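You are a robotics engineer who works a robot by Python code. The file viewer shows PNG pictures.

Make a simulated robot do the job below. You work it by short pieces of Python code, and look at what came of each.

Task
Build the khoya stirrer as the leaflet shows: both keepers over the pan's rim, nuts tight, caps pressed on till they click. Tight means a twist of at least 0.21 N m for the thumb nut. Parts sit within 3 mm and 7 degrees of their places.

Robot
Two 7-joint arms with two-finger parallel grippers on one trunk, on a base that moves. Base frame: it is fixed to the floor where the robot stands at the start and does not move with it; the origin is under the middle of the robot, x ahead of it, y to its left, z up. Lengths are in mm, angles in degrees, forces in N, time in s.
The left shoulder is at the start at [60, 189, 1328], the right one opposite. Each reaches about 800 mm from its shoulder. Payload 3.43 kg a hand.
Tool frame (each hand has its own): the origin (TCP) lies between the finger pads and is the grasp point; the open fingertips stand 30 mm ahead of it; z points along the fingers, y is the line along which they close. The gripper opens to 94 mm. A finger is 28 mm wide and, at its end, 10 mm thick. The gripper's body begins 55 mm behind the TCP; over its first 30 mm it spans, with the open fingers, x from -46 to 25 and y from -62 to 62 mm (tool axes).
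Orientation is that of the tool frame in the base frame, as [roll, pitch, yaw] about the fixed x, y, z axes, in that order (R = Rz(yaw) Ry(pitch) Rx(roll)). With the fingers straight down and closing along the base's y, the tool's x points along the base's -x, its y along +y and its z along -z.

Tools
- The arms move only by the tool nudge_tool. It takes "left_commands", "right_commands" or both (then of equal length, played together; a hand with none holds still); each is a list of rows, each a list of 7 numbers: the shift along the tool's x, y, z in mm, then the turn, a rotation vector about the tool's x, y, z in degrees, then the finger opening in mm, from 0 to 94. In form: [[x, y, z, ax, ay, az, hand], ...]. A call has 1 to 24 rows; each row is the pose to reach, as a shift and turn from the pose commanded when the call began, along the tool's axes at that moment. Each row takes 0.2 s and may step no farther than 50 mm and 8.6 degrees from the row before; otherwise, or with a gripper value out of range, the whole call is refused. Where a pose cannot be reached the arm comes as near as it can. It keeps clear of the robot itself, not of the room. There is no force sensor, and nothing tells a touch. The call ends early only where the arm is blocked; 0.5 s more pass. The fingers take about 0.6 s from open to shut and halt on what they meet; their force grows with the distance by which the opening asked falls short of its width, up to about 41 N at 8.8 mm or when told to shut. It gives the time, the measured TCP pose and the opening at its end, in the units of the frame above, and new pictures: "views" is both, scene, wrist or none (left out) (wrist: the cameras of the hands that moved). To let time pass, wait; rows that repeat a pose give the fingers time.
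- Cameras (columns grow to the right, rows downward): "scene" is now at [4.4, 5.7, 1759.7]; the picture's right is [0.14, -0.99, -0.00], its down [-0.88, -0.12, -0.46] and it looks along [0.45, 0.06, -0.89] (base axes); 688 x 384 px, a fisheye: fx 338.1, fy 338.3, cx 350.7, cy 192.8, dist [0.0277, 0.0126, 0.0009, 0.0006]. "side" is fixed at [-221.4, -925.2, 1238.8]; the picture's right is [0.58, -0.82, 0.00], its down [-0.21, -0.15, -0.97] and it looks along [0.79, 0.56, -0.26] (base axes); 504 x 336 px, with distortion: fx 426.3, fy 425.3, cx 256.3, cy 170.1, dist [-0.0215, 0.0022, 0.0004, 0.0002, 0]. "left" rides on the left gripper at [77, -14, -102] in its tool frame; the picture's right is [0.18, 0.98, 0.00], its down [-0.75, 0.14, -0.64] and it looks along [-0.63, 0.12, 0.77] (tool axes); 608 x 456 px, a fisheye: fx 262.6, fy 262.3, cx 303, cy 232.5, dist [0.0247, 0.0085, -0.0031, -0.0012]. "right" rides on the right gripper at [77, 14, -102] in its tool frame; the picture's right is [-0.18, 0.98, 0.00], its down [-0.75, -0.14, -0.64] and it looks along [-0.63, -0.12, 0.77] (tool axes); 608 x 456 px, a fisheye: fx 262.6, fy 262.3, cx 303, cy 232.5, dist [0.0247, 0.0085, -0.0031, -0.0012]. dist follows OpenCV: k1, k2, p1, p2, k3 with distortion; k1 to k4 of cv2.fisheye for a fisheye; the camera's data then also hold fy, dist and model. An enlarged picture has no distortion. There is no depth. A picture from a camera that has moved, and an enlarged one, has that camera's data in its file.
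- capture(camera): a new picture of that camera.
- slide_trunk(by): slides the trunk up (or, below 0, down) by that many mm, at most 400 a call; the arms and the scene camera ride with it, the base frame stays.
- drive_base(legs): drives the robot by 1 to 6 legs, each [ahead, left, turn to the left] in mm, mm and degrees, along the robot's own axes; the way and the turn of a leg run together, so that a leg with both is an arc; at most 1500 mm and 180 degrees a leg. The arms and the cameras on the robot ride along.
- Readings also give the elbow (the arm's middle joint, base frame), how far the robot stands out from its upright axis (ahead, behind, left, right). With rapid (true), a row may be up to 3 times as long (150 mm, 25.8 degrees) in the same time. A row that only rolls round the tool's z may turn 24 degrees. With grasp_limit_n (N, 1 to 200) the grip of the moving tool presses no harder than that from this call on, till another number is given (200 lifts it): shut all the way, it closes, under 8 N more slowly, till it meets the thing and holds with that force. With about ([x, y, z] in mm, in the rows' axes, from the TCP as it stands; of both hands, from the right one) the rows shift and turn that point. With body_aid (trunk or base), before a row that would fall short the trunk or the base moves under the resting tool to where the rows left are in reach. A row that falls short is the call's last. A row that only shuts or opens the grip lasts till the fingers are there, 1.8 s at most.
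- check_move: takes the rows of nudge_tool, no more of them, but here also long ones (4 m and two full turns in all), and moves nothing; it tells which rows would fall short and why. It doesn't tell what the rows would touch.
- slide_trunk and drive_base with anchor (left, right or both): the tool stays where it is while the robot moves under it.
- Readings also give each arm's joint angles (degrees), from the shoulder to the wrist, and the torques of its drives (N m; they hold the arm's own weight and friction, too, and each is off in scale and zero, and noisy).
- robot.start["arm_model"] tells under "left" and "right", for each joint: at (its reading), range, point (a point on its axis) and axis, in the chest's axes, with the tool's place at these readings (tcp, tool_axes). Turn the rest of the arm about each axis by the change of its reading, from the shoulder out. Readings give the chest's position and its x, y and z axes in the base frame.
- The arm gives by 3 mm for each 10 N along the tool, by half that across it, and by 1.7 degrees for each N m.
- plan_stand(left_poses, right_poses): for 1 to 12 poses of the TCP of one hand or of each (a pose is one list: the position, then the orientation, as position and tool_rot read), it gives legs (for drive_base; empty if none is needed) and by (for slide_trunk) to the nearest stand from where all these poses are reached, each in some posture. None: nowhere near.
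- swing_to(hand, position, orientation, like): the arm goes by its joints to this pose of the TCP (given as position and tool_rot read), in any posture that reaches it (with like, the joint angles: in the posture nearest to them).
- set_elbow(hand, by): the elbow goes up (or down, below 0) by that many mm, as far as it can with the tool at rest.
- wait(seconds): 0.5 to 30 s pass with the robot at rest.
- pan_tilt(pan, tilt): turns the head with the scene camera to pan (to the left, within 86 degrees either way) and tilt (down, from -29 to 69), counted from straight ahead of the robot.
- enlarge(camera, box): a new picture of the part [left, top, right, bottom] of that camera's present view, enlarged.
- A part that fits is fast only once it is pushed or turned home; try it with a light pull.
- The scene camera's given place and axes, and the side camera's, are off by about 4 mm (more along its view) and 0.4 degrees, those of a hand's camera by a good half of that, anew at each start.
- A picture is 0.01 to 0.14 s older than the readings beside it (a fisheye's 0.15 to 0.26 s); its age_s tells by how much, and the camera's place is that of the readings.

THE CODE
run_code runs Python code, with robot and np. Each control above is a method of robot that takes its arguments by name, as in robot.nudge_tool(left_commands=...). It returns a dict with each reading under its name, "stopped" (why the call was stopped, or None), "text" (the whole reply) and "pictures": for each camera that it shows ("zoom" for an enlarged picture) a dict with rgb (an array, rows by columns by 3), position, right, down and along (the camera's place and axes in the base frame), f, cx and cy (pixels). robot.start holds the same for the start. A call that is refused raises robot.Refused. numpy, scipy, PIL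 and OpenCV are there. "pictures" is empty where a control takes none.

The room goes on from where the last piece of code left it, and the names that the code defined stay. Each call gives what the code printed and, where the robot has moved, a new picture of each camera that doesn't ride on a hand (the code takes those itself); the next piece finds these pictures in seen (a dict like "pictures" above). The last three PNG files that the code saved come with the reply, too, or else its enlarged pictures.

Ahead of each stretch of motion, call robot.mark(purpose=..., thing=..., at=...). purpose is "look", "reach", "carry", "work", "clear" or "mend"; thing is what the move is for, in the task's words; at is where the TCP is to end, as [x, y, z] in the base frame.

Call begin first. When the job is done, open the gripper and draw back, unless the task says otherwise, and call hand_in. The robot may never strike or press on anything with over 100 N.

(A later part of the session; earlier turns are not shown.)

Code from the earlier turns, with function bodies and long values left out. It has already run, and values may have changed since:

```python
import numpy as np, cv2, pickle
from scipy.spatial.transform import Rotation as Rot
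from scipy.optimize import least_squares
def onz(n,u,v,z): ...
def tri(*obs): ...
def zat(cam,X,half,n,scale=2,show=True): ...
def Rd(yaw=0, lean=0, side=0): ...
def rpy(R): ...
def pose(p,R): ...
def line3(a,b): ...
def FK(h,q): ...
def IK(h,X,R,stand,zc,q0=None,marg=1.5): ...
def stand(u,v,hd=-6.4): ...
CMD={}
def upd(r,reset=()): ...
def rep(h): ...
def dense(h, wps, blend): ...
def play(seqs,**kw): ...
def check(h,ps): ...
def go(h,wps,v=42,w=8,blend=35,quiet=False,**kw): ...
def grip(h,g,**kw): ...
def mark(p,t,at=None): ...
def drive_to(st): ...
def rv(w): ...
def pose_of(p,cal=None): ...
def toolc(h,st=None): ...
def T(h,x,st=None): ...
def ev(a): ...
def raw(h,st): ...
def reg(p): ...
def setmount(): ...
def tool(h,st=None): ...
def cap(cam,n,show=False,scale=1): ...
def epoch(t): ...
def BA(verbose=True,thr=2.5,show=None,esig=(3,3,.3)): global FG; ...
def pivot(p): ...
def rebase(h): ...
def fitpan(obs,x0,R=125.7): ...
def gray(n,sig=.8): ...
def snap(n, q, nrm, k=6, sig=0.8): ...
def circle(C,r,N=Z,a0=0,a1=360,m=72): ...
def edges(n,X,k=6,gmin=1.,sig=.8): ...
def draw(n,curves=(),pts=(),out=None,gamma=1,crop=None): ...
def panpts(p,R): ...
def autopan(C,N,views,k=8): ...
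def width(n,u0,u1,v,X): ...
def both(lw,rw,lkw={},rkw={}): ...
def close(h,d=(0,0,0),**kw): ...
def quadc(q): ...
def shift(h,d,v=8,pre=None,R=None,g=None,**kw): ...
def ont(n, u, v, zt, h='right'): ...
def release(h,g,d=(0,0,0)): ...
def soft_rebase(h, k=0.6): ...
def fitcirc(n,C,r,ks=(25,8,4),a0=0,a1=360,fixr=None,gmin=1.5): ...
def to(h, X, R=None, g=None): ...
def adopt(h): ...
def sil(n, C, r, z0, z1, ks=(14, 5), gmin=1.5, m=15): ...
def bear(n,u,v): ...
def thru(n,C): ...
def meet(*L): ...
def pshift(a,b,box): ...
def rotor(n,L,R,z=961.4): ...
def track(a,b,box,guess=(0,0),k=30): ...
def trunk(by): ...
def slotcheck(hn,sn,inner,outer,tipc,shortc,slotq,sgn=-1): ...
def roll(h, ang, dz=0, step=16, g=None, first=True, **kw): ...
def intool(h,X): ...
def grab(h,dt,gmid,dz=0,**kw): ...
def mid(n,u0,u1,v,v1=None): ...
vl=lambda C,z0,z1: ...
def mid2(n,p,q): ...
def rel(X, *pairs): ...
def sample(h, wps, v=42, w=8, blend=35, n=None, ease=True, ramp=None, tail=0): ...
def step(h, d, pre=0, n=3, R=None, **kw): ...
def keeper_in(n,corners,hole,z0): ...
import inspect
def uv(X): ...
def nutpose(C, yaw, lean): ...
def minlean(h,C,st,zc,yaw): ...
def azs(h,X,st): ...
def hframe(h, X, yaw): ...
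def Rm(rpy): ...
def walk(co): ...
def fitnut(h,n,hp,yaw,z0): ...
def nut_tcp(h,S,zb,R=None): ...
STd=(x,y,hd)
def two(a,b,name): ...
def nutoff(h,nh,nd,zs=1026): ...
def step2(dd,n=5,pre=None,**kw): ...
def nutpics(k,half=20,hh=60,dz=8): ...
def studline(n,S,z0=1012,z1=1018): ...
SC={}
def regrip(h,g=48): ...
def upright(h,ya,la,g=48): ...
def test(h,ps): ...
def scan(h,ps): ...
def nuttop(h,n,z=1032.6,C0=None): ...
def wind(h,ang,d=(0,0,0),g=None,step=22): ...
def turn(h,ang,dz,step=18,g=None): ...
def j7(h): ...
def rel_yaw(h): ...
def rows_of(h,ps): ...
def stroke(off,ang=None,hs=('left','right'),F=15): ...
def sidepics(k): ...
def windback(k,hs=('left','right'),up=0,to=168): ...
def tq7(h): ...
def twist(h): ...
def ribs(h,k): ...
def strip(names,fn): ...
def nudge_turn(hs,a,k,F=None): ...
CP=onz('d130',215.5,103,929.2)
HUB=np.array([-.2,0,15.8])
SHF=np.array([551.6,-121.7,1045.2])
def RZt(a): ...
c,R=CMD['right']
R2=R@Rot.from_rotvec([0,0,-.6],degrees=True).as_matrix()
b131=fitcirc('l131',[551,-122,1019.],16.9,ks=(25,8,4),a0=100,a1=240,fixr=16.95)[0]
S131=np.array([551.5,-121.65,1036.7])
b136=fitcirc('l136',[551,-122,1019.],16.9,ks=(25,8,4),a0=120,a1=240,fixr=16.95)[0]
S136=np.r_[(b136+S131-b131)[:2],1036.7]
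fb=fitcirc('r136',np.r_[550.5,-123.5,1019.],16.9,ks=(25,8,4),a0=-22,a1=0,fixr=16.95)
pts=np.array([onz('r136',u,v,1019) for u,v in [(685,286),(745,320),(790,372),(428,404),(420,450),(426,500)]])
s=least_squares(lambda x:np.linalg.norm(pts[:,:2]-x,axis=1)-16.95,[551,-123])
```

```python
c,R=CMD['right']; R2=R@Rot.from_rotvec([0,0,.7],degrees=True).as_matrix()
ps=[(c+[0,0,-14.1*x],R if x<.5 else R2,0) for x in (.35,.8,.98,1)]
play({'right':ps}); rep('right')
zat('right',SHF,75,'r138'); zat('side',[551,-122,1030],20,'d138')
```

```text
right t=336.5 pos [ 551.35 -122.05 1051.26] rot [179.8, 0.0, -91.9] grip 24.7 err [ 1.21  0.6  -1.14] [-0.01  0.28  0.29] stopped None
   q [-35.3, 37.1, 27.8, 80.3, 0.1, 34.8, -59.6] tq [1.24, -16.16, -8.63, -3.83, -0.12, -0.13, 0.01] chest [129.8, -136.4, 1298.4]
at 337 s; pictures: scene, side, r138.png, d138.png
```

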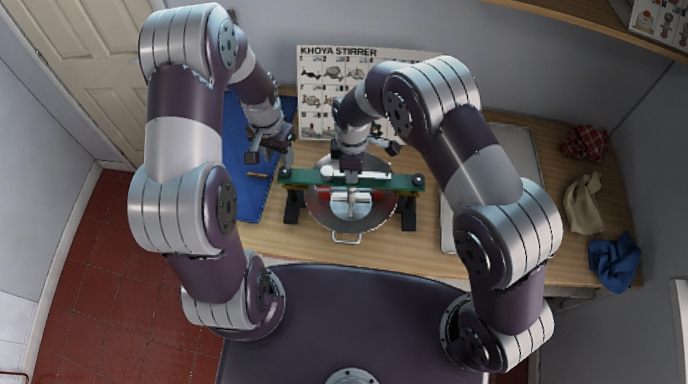

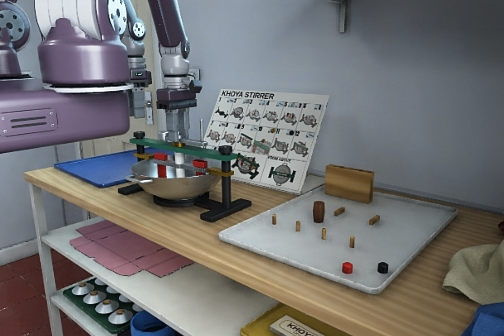

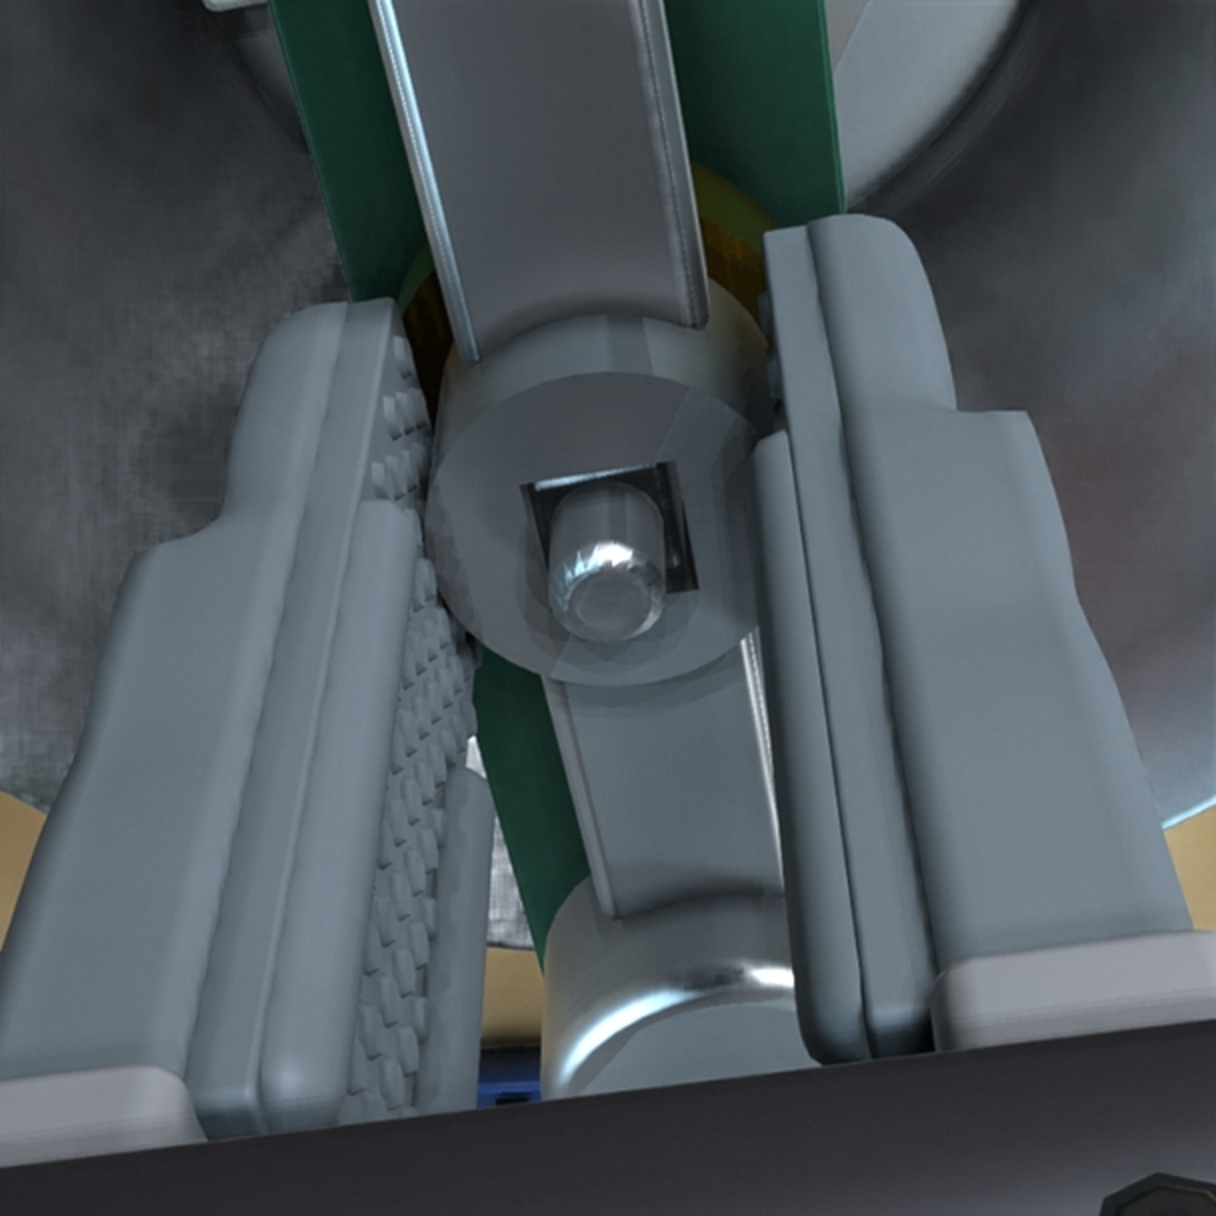

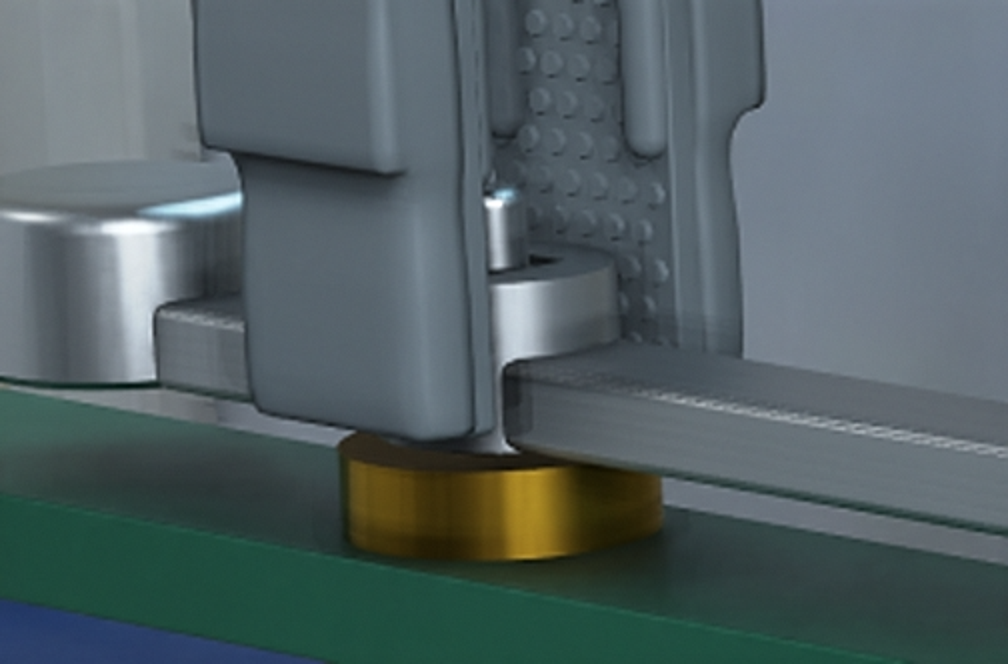

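```python
print('rail1',[onz('d130',u,v,875.5) for u,v in [(231,177),(247,180),(300,134),(319,139)]])
GB,e=tri(('d130',86,96),('c130',88,452)); print(GB,e,onz('d130',86,96,909.5))
print('widths',width('d130',38,135,96,GB),width('d130',30,139,182,GB),width('d130',69,104,96,GB),width('d130',199,232,115,CP))
c,R=CMD['right']
play({'right':[(c+[0,0,-.7],R,0),(c+[0,0,-.7],R,40)]})
soft_rebase('right',.5); c,R=CMD['right']
GB=np.array([611.0,-503.2,909.5]); XG=np.r_[GB[:2],908.5]; RG=Rd(80)
wr=[(c+[0,0,92],R,40),(np.array([572,-330,1125.]),Rd(84),39),(XG+[0,0,105],RG,38),(XG,RG,38)]
pr=sample('right',wr,v=44,tail=1,blend=35); print(np.round([p[0] for p in pr]))
r=check('right',pr); print(r['text'])
zat('side',[551,-140,1045],48,'d139')
```

```text
rail1 [array([ 661.84, -520.59,  875.5 ]), array([ 662.19, -525.  ,  875.5 ]), array([ 702.36, -521.7 ,  875.5 ]), array([ 701.65, -527.56,  875.5 ])]
[ 610.71 -503.5   909.66] [0.14 0.14] [ 610.85 -503.31  909.5 ]
widths 24.26264511599694 27.21713368126827 8.755113668092518 7.6733949460924435
[[ 550. -123. 1062.]
 [ 550. -123. 1089.]
 [ 551. -128. 1130.]
 [ 555. -166. 1139.]
 [ 559. -208. 1136.]
 [ 563. -249. 1132.]
 [ 568. -291. 1128.]
 [ 573. -331. 1120.]
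 [ 580. -368. 1101.]
 [ 588. -402. 1079.]
 [ 596. -437. 1056.]
 [ 604. -471. 1034.]
 [ 610. -498. 1004.]
 [ 611. -503.  963.]
 [ 611. -503.  934.]
 [ 611. -503.  917.]
 [ 611. -503.  910.]
 [ 611. -503.  908.]
 [ 611. -503.  908.]]
every row is in reach
at 337 s; pictures: scene, side, d139.png
```

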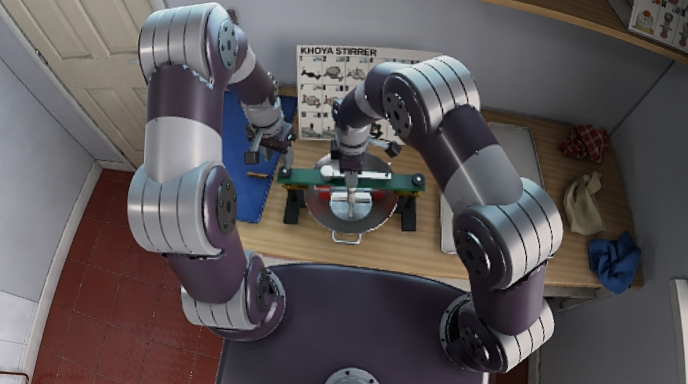

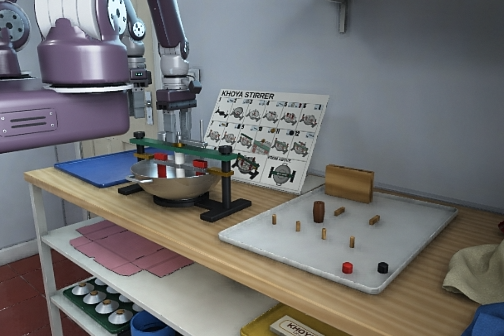

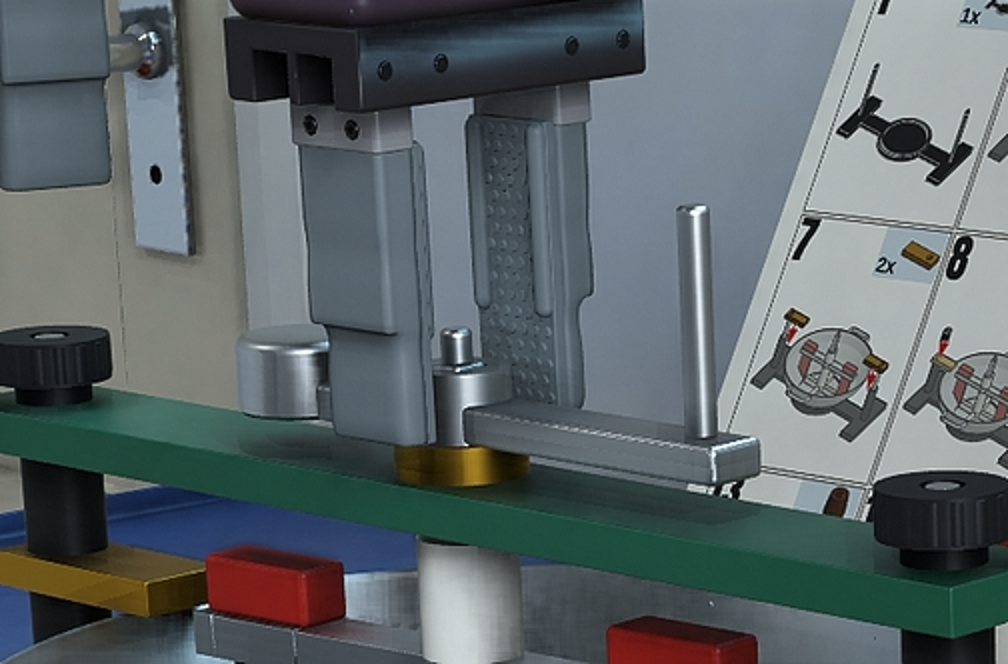

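```python
pr=[(p,Q,40) for p,Q,g in pr]
mark('reach','brown grip',XG)
play({'right':pr}); rep('right')
cap('right','r140f'); zat('right',GB,70,'r140'); zat('side',[611,-503,900],40,'d140')
zat('left',[549,-170,1045],70,'l140')
o,R=tool('right'); f=fitcirc('r140',GB,4.4,ks=(50,15,5),fixr=4.4); f=fitcirc('r140',f[0],4.4,ks=(8,4)); g=fitcirc('r140',f[0],12.1,ks=(12,6,4),a0=0,a1=160); print(f,g,R.T@(f[0]-o),R.T@(g[0]-o))
```

```text
right t=341.9 pos [ 607.71 -503.98  909.33] rot [-180.0, 0.0, -100.1] grip 39.9 err [-3.29 -0.78  0.83] [-0.02  0.09 -0.03] stopped None
   q [14.4, 65.7, 24.6, 58.1, 0.0, 31.5, -101.0] tq [0.87, -18.21, -7.83, -3.18, -0.02, -0.23, -0.02] chest [131.2, -139.7, 1297.3]
(array([ 608.56, -503.23,  909.5 ]), np.float64(4.562976749488976), 72, np.float64(0.01317903281742748)) (array([ 608.54, -503.25,  909.5 ]), np.float64(11.935630037786042), 72, np.float64(0.03463000537023447)) [-0.88 -0.7  -0.17] [-0.87 -0.69 -0.17]
at 342 s; pictures: scene, side, r140.png, d140.png, l140.png
```

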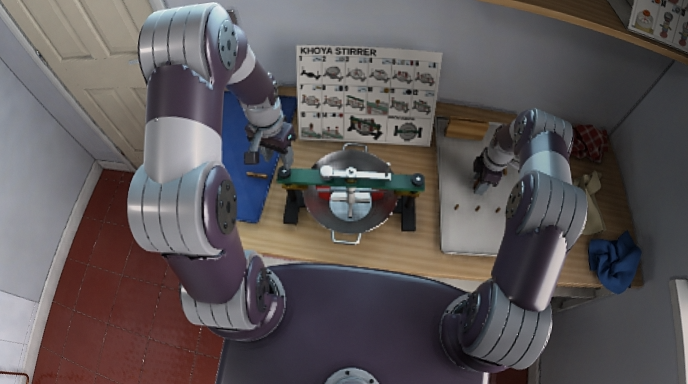

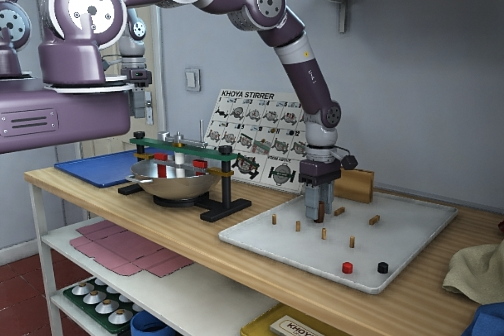

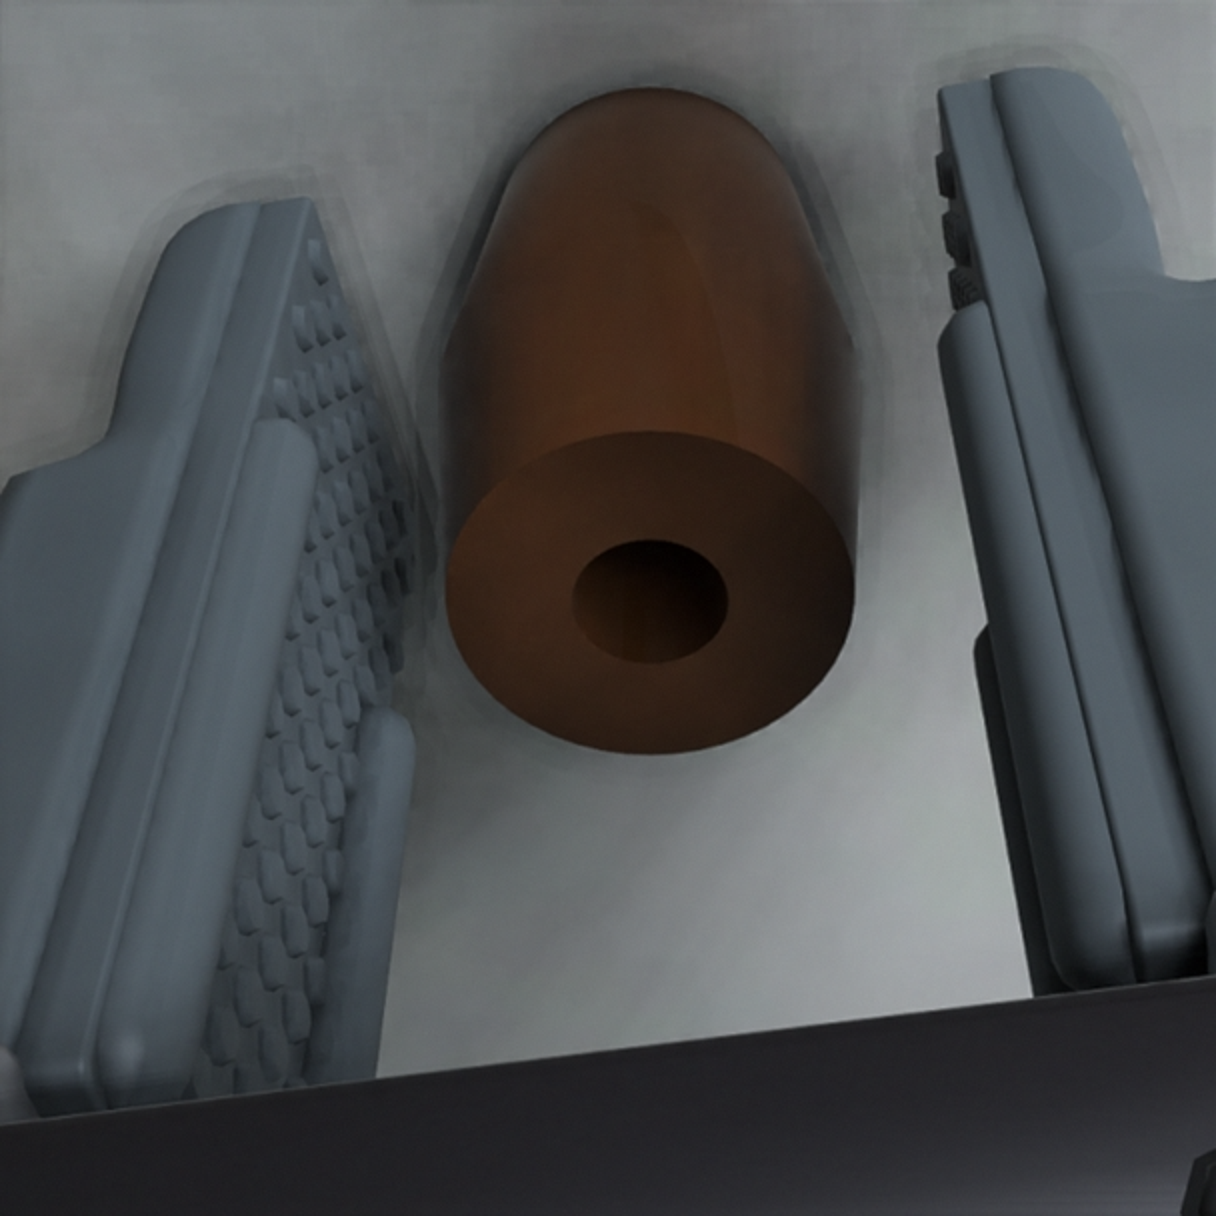

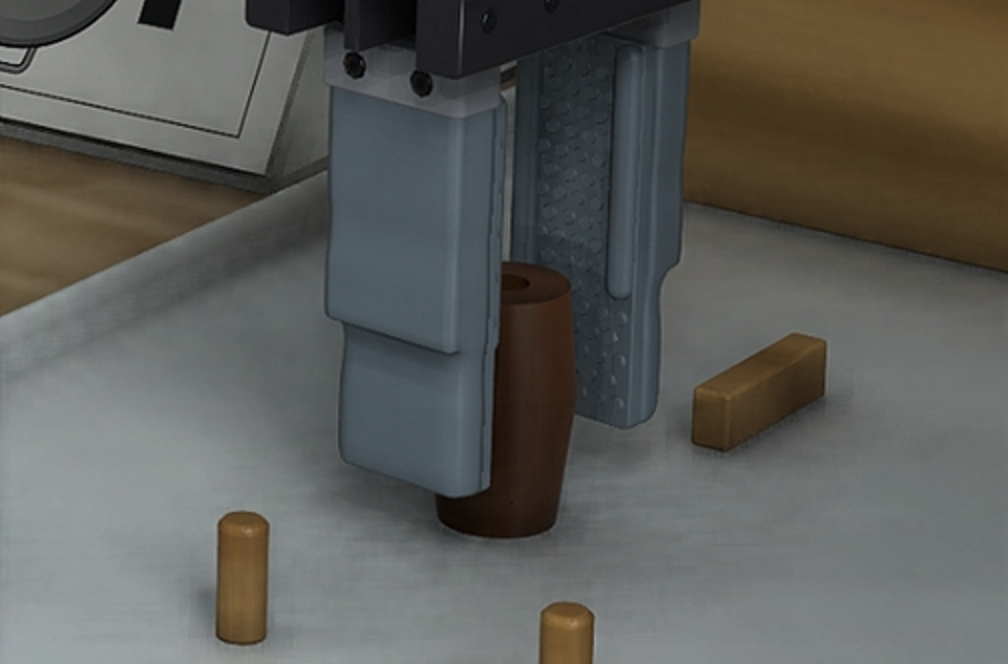

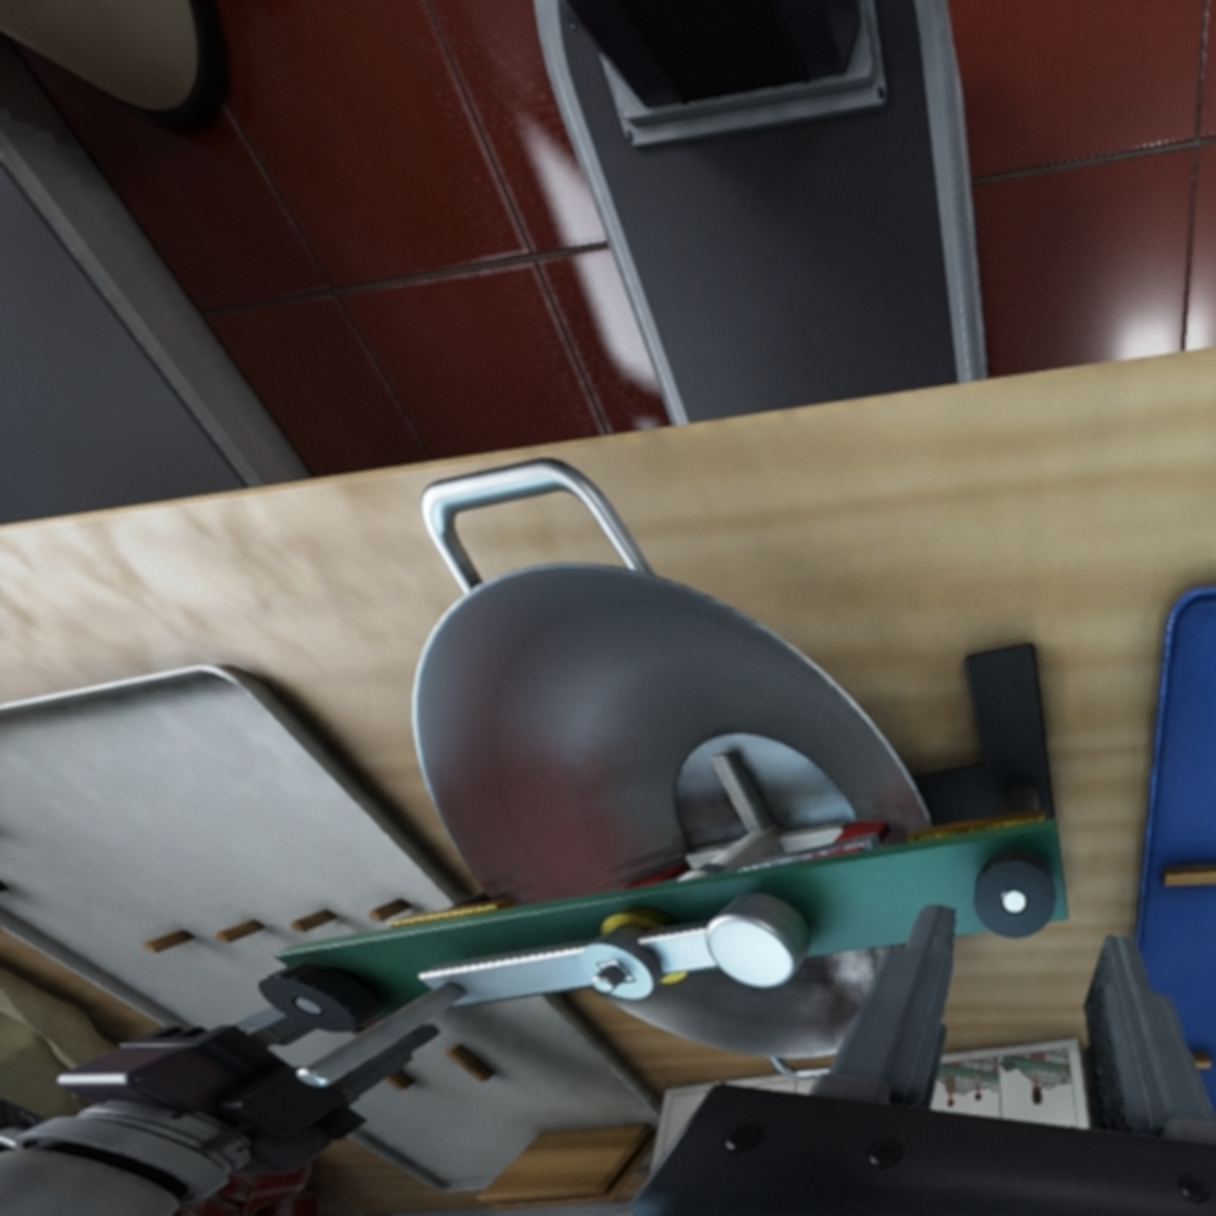

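```python
grab('right',(-.8,-.6),32,dz=-2)
zat('right',GB,70,'r141'); o,R=tool('right')
f=fitcirc('r141',T('right',[0,0,-1.8]),4.55,ks=(30,10,4),fixr=4.55); g=fitcirc('r141',f[0],12.,ks=(12,6,4),a0=40,a1=120); g2=fitcirc('r141',f[0],12.,ks=(12,6,4),a0=200,a1=320); print(f,g,g2,R.T@(f[0]-o))
zat('side',[548,-207,1060],26,'d141'); zat('scene',[548,-207,1060],22,'c141')
```

```text
right t=342.9 pos [ 611.85 -501.89  908.05] rot [179.8, 0.0, -100.2] grip 26.2 err [0.12 0.62 1.55] [-0.02  0.04 -0.07] stopped None
   q [14.2, 66.3, 24.4, 57.6, 0.0, 31.8, -100.7] tq [1.64, -18.04, -8.06, -3.9, 0.01, -0.18, -0.1] chest [131.2, -139.6, 1297.3]
(array([ 612.  , -502.12,  909.85]), np.float64(4.572286617791477), 72, np.float64(0.21982956177377044)) (array([ 612.02, -502.09,  909.85]), np.float64(11.94233721749099), 72, np.float64(0.008006994895713479)) (array([ 612.01, -502.1 ,  909.85]), np.float64(12.003195777261414), 70, np.float64(0.22541949477249773)) [ 0.19 -0.19 -1.8 ]
at 343 s; pictures: scene, side, r141.png, d141.png, c141.png
```

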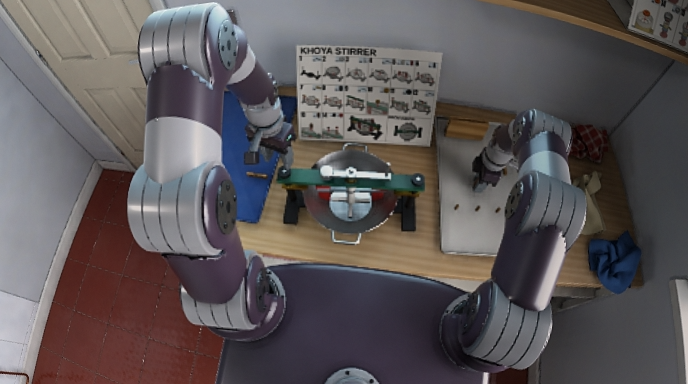

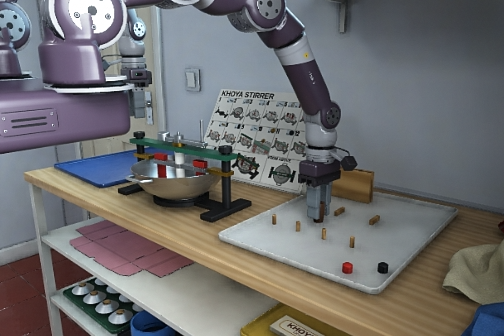

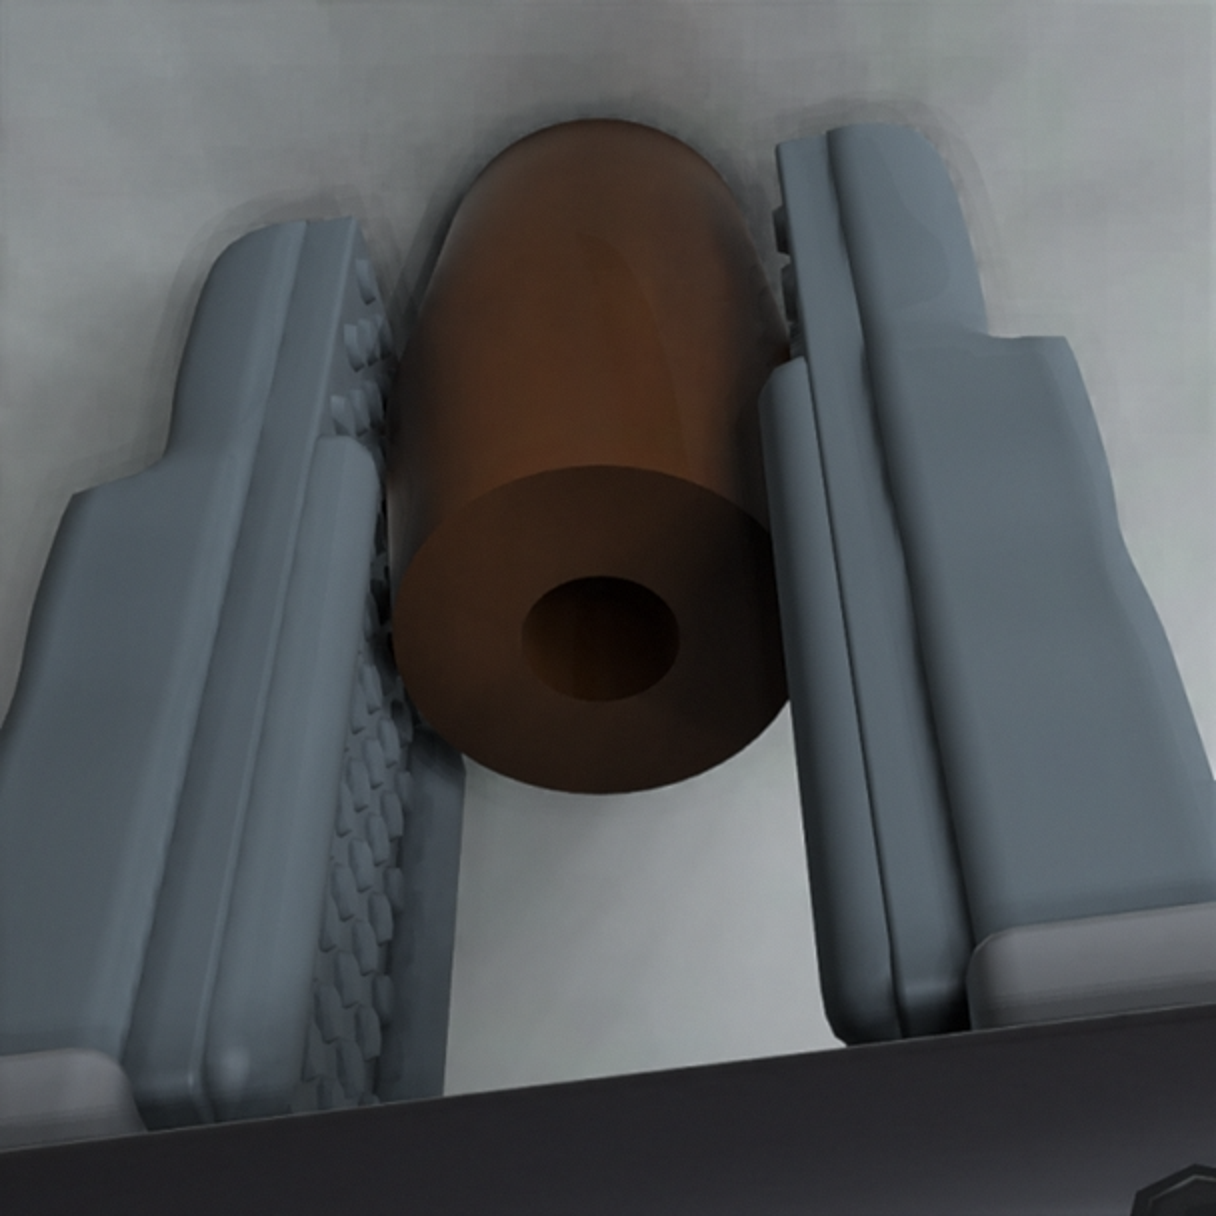

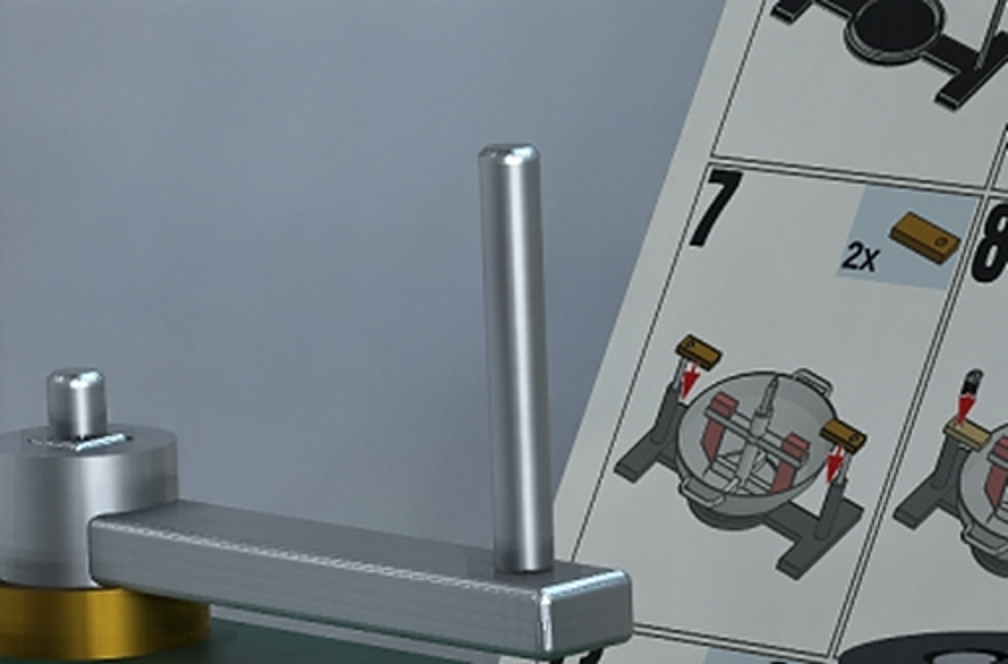

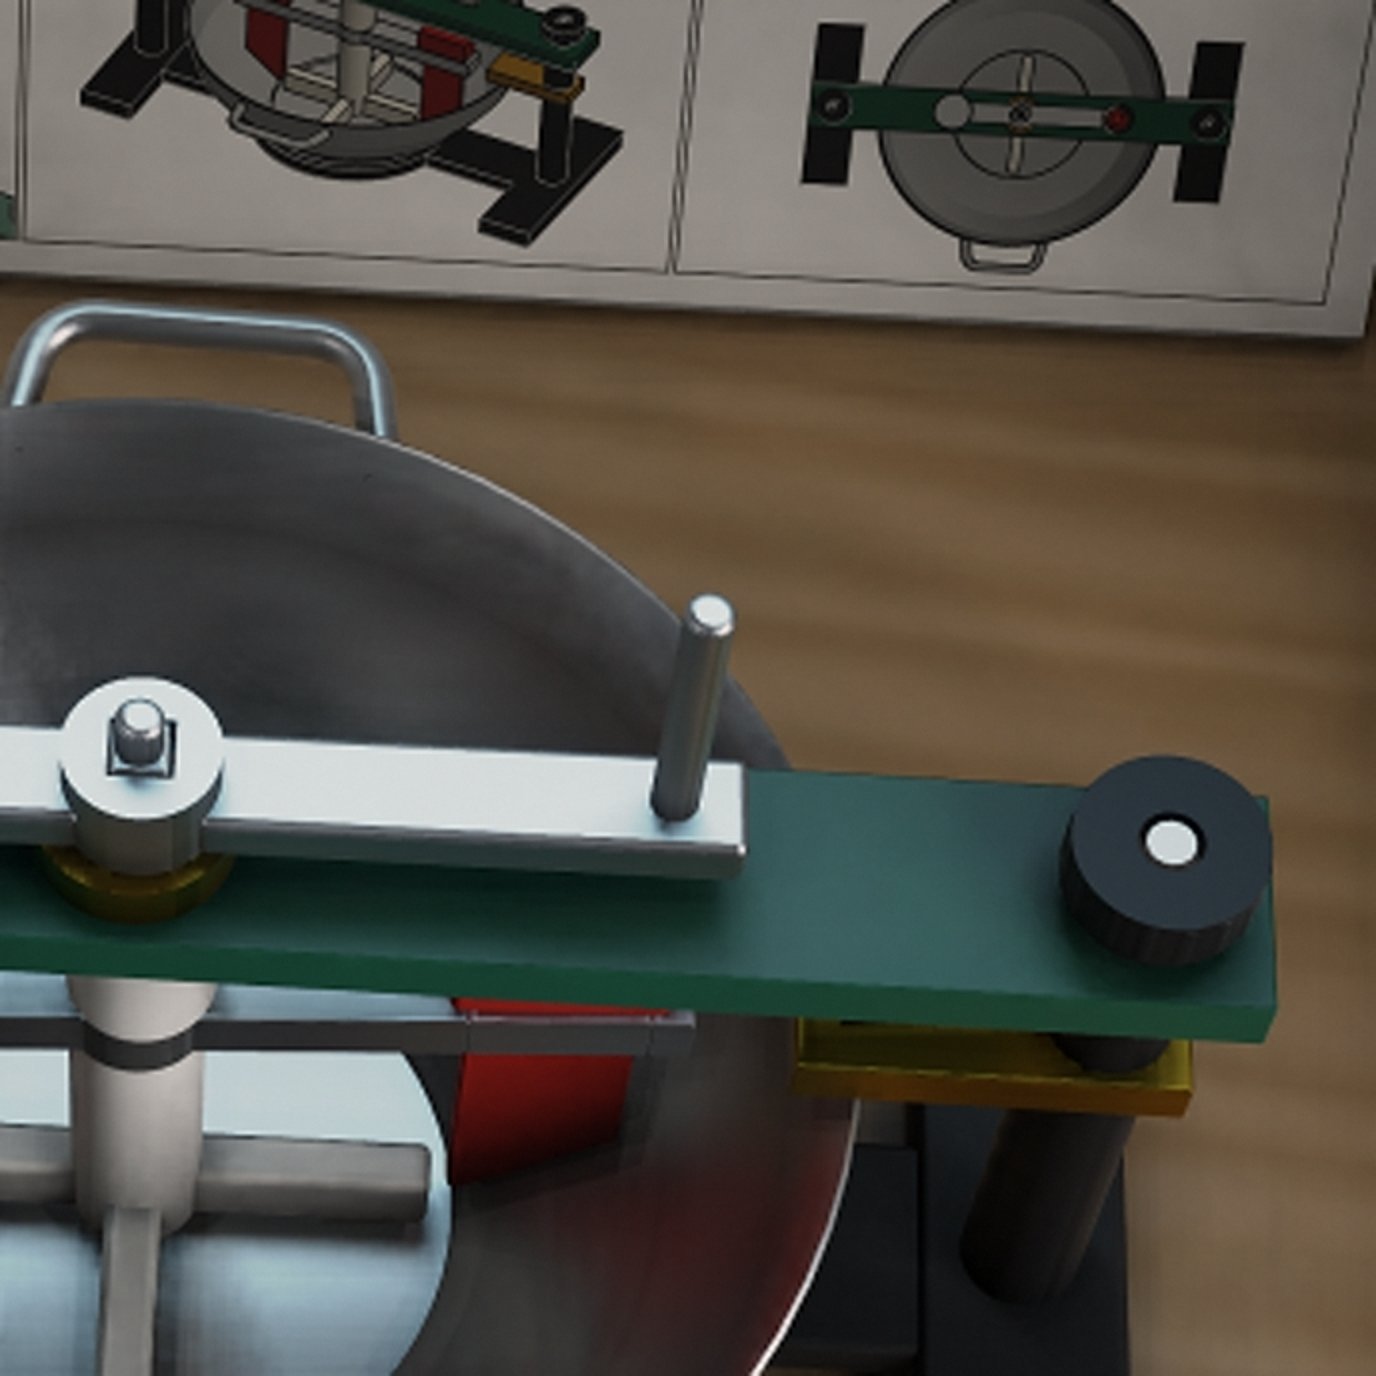

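```python
PIN,e=tri(('d141',508.5,150),('c141',710,612)); print('pin top',PIN,e)
X2,e=tri(('d141',76,373),('c141',141,715)); print('shaft',X2,e)
X3,e=tri(('d141',524,566),('c141',675,800)); print('pin base',X3,e)
print('RS',onz('c141',1171,841,1026.2))
def az2(n,a,b,z):
    d=onz(n,*a,z)-onz(n,*b,z); return round(np.degrees(np.arctan2(d[1],d[0])),2)
print('bridge',az2('c141',(0,938),(1277,1003),1008.3),'crank',az2('c141',(215,822),(742,850),1027),az2('c141',(225,739),(742,763),1027))
for z in (965,975): print('arm',z,az2('c141',(215,1022),(690,1020),z),az2('c141',(195,1053),(688,1053),z-10))
print('foot',az2('c141',(205,1137),(428,1147),900),az2('c141',(105,1375),(112,1213),900))
print('keeper',az2('c141',(795,1066),(1192,1087),968))
zat('scene',[550,-122,960],45,'c142')
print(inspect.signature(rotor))
```

```text
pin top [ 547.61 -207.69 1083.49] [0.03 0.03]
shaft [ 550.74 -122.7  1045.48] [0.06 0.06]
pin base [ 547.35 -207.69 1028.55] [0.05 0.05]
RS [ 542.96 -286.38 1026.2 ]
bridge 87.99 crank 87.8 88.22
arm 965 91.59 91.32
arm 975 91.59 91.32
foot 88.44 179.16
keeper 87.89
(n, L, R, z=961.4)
at 343 s; pictures: c142.png
```

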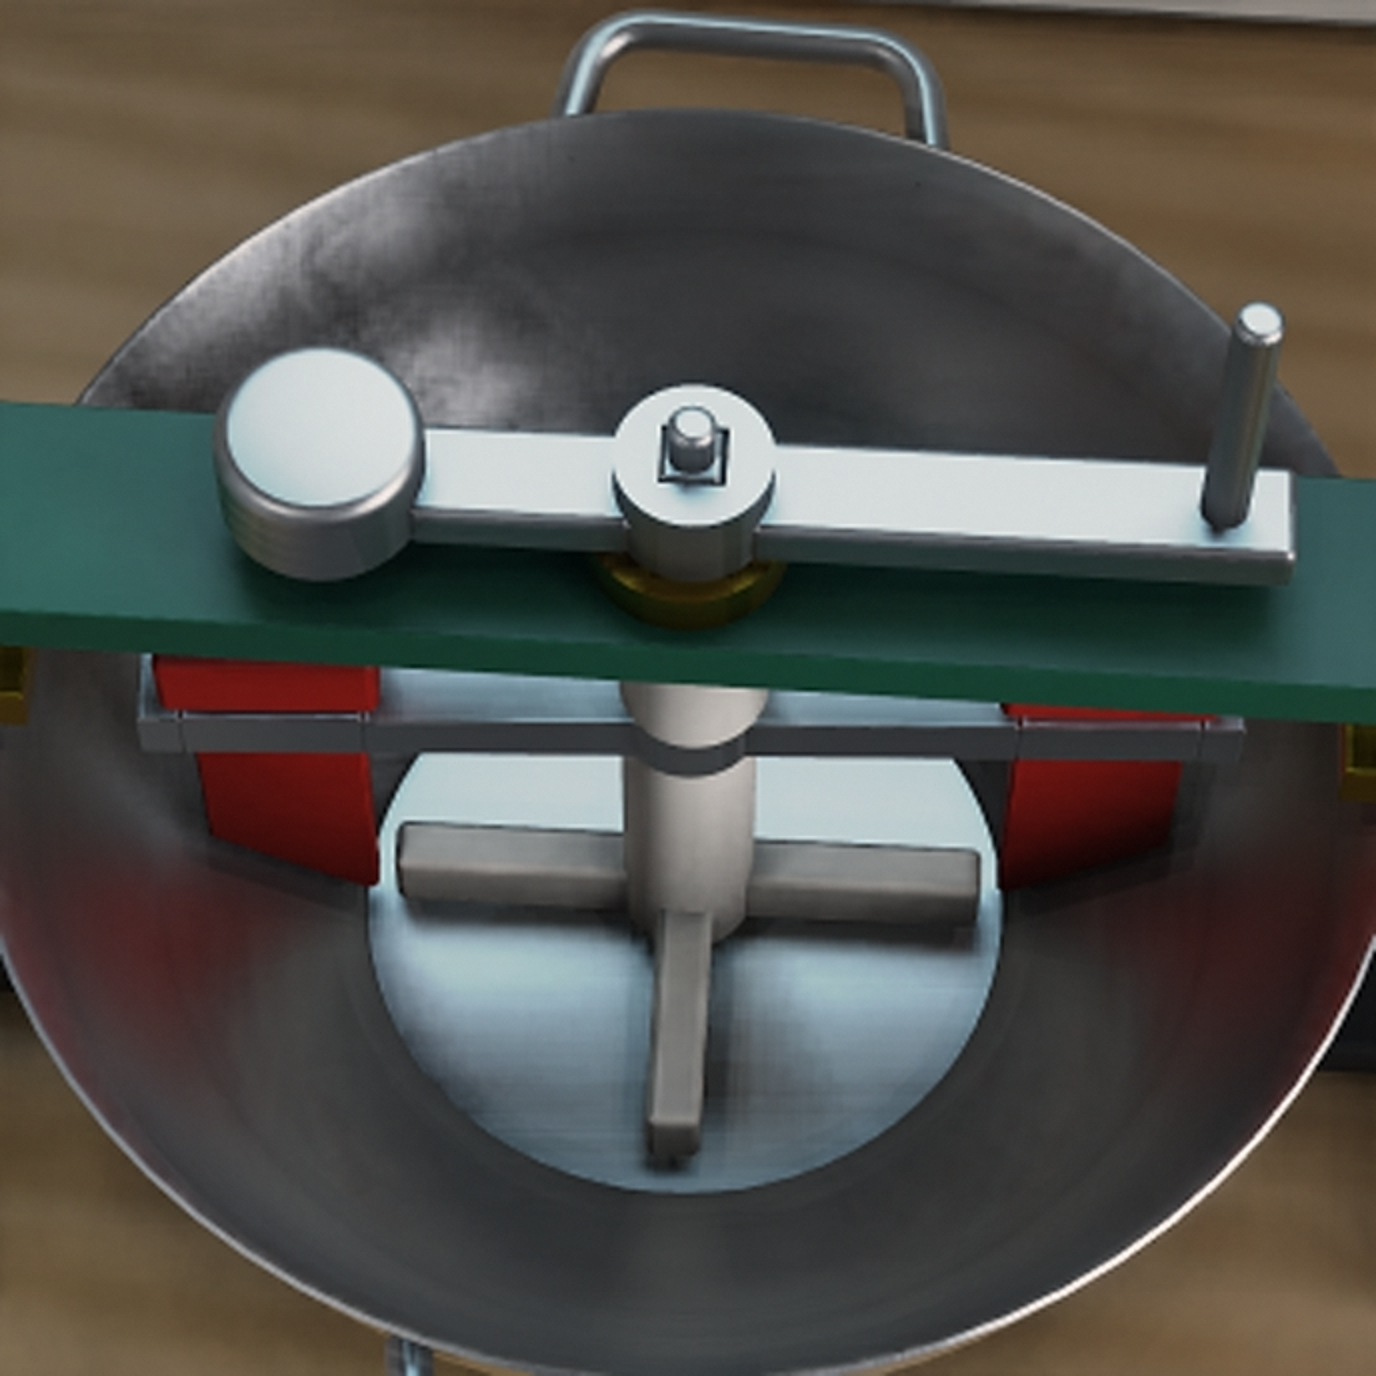

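```python
print('bridge',az2('c142',(0,612),(1376,688),1008.3),'arm',az2('c142',(140,716),(1243,727),961.4),az2('c142',(143,751),(1243,761),952),'foot',az2('c142',(403,825),(975,851),905),az2('c142',(403,868),(977,893),905),'crank',az2('c142',(415,512),(1293,551),1027.5))
zat('side',[551,-122,960],52,'d143')
for nm,p in (('L end',(140,716)),('R end',(1243,727)),('L scr head in',(378,709)),('L scr head out',(160,708))):
    X=onz('c142',*p,961.4); print(nm,X,(X-X2)[:2]@ev(88)[:2],(X-X2)[:2]@ev(-2)[:2])
```

```text
bridge 87.71 arm 90.67 90.73 foot 88.4 88.54 crank 88.38
L end [541.22 -28.45 961.4 ] 93.85461382899692 -12.803170370482798
R end [ 543.42 -216.98  961.4 ] -94.48010765536813 -4.0223410814124465
L scr head in [543.51 -69.07 961.4 ] 53.34096551455419 -9.095919415915553
L scr head out [542.85 -31.76 961.4 ] 90.60290825740222 -11.060854131752267
at 343 s; pictures: d143.png
```

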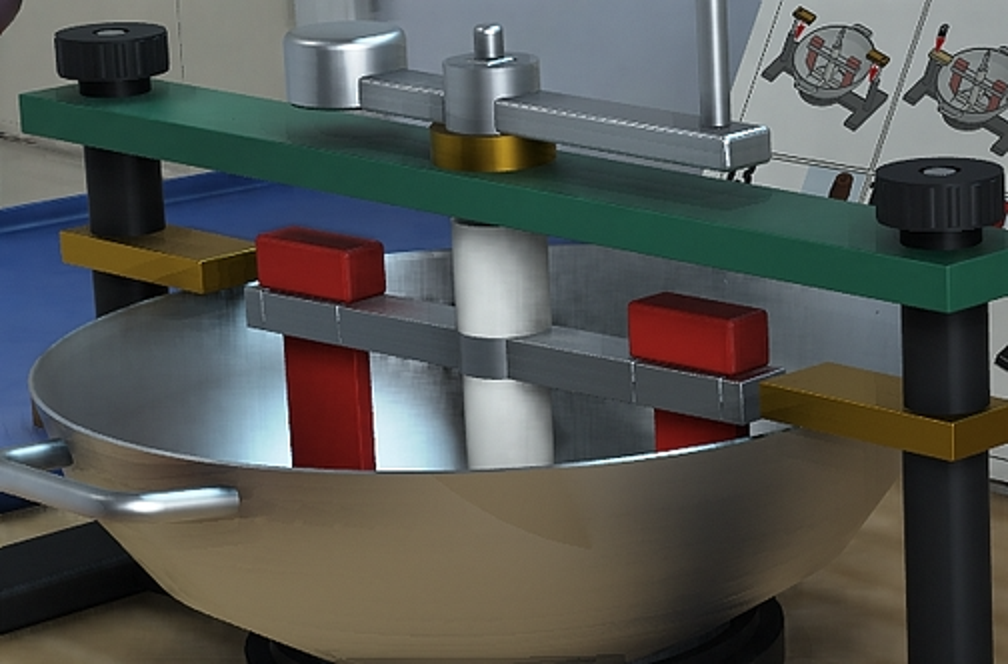

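```python
zat('side',[543,-35,962],18,'dA0',show=False); zat('side',[543,-217,962],18,'dB0',show=False)
GT=np.array([.1,-.15,-1.6]); GBt=GT+[0,0,45.2]
PIN=np.array([547.6,-207.5,1083.5])
for h in SC: soft_rebase(h,.4)
cr,R2=CMD['right']; cl,R1=CMD['left']
XP=np.r_[PIN[:2],1083.5+7]-R2@GBt
wr=[(cr+[0,0,70],R2,0),(np.array([578,-380,1135.]),R2,0),(XP+[0,0,26],R2,0),(XP,R2,0)]
pr=sample('right',wr,v=40,tail=1,blend=35)
CT=np.array([541.4,-48,956.]); ya=azs('left',CT,STd)[0]; RP=Rd(ya,28); print(ya)
XL0=CT-ev(0)*8.5-RP@[-14,0,30]; print(XL0,IK('left',XL0,RP,STd,1298))
wl=[(np.array([520,10,1100.]),Rd(ya,8),25),(XL0-RP[:,2]*75+[-5,0,0],RP,0),(XL0,RP,0)]
pl=sample('left',wl,v=26,w=5,tail=1,blend=25); print(len(pl),len(pr))
N=max(len(pl),len(pr)); pl+= [pl[-1]]*(N-len(pl)); pr+=[pr[-1]]*(N-len(pr))
for p,Q,g in pl: print(np.round(p),np.round(p+Q@[-14,0,30]),np.round(p+Q@[-46,0,-55]),round(g))
print(np.round([p[0] for p in pr]))
r=robot.check_move(left_commands=rows_of('left',pl),right_commands=rows_of('right',pr)); print(r['text'])
```

```text
-15.021639874363297
[507.36 -41.15 975.92] (np.float64(4.681466839162259e-07), array([ -8.98,  32.04,  47.61, 115.23,   0.84, -42.84,   0.28]))
14 17
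[ 553.   43. 1100.] [ 567.   38. 1070.] [ 595.   27. 1155.] 42
[ 542.   32. 1100.] [ 557.   27. 1071.] [ 582.   18. 1157.] 36
[ 525.   16. 1098.] [ 542.   11. 1070.] [ 563.    5. 1158.] 27
[ 511.    3. 1089.] [ 530.   -2. 1063.] [ 544.   -6. 1152.] 21
[ 498.   -8. 1076.] [ 519.  -13. 1051.] [ 526.  -15. 1141.] 15
[ 486.  -18. 1062.] [ 509.  -24. 1039.] [ 508.  -24. 1129.] 8
[ 476.  -27. 1047.] [ 501.  -34. 1026.] [ 493.  -32. 1116.] 2
[ 478.  -34. 1026.] [ 504.  -41. 1006.] [ 493.  -38. 1096.] 0
[ 491.  -37. 1004.] [516. -44. 984.] [ 505.  -41. 1074.] 0
[500. -39. 989.] [525. -46. 969.] [ 514.  -43. 1059.] 0
[505. -41. 980.] [530. -47. 960.] [ 519.  -44. 1050.] 0
[507. -41. 977.] [532. -48. 957.] [ 521.  -45. 1047.] 0
[507. -41. 976.] [533. -48. 956.] [ 522.  -45. 1046.] 0
[507. -41. 976.] [533. -48. 956.] [ 522.  -45. 1046.] 0
[507. -41. 976.] [533. -48. 956.] [ 522.  -45. 1046.] 0
[507. -41. 976.] [533. -48. 956.] [ 522.  -45. 1046.] 0
[507. -41. 976.] [533. -48. 956.] [ 522.  -45. 1046.] 0
[[ 612. -502.  917.]
 [ 612. -502.  941.]
 [ 610. -496.  979.]
 [ 605. -476. 1011.]
 [ 598. -453. 1040.]
 [ 592. -430. 1070.]
 [ 586. -408. 1099.]
 [ 579. -381. 1126.]
 [ 572. -347. 1140.]
 [ 566. -310. 1145.]
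 [ 559. -273. 1151.]
 [ 553. -236. 1156.]
 [ 548. -210. 1156.]
 [ 547. -207. 1142.]
 [ 547. -207. 1136.]
 [ 547. -207. 1134.]
 [ 547. -207. 1134.]]
left hand would fall short: row 7, 8, 9, 10, 11, 12, 13, 14, 15, 16, 17 (row 7: joint 2, 5 at its end (1 is at the shoulder); short by 17.0 mm and 4.0 degrees; another posture of the arm reaches the last pose; with body_aid the robot looks for a place from which the rows are in reach)
at 343 s; pictures: scene, side, 1191_zoom.png, 1192_zoom.png
```

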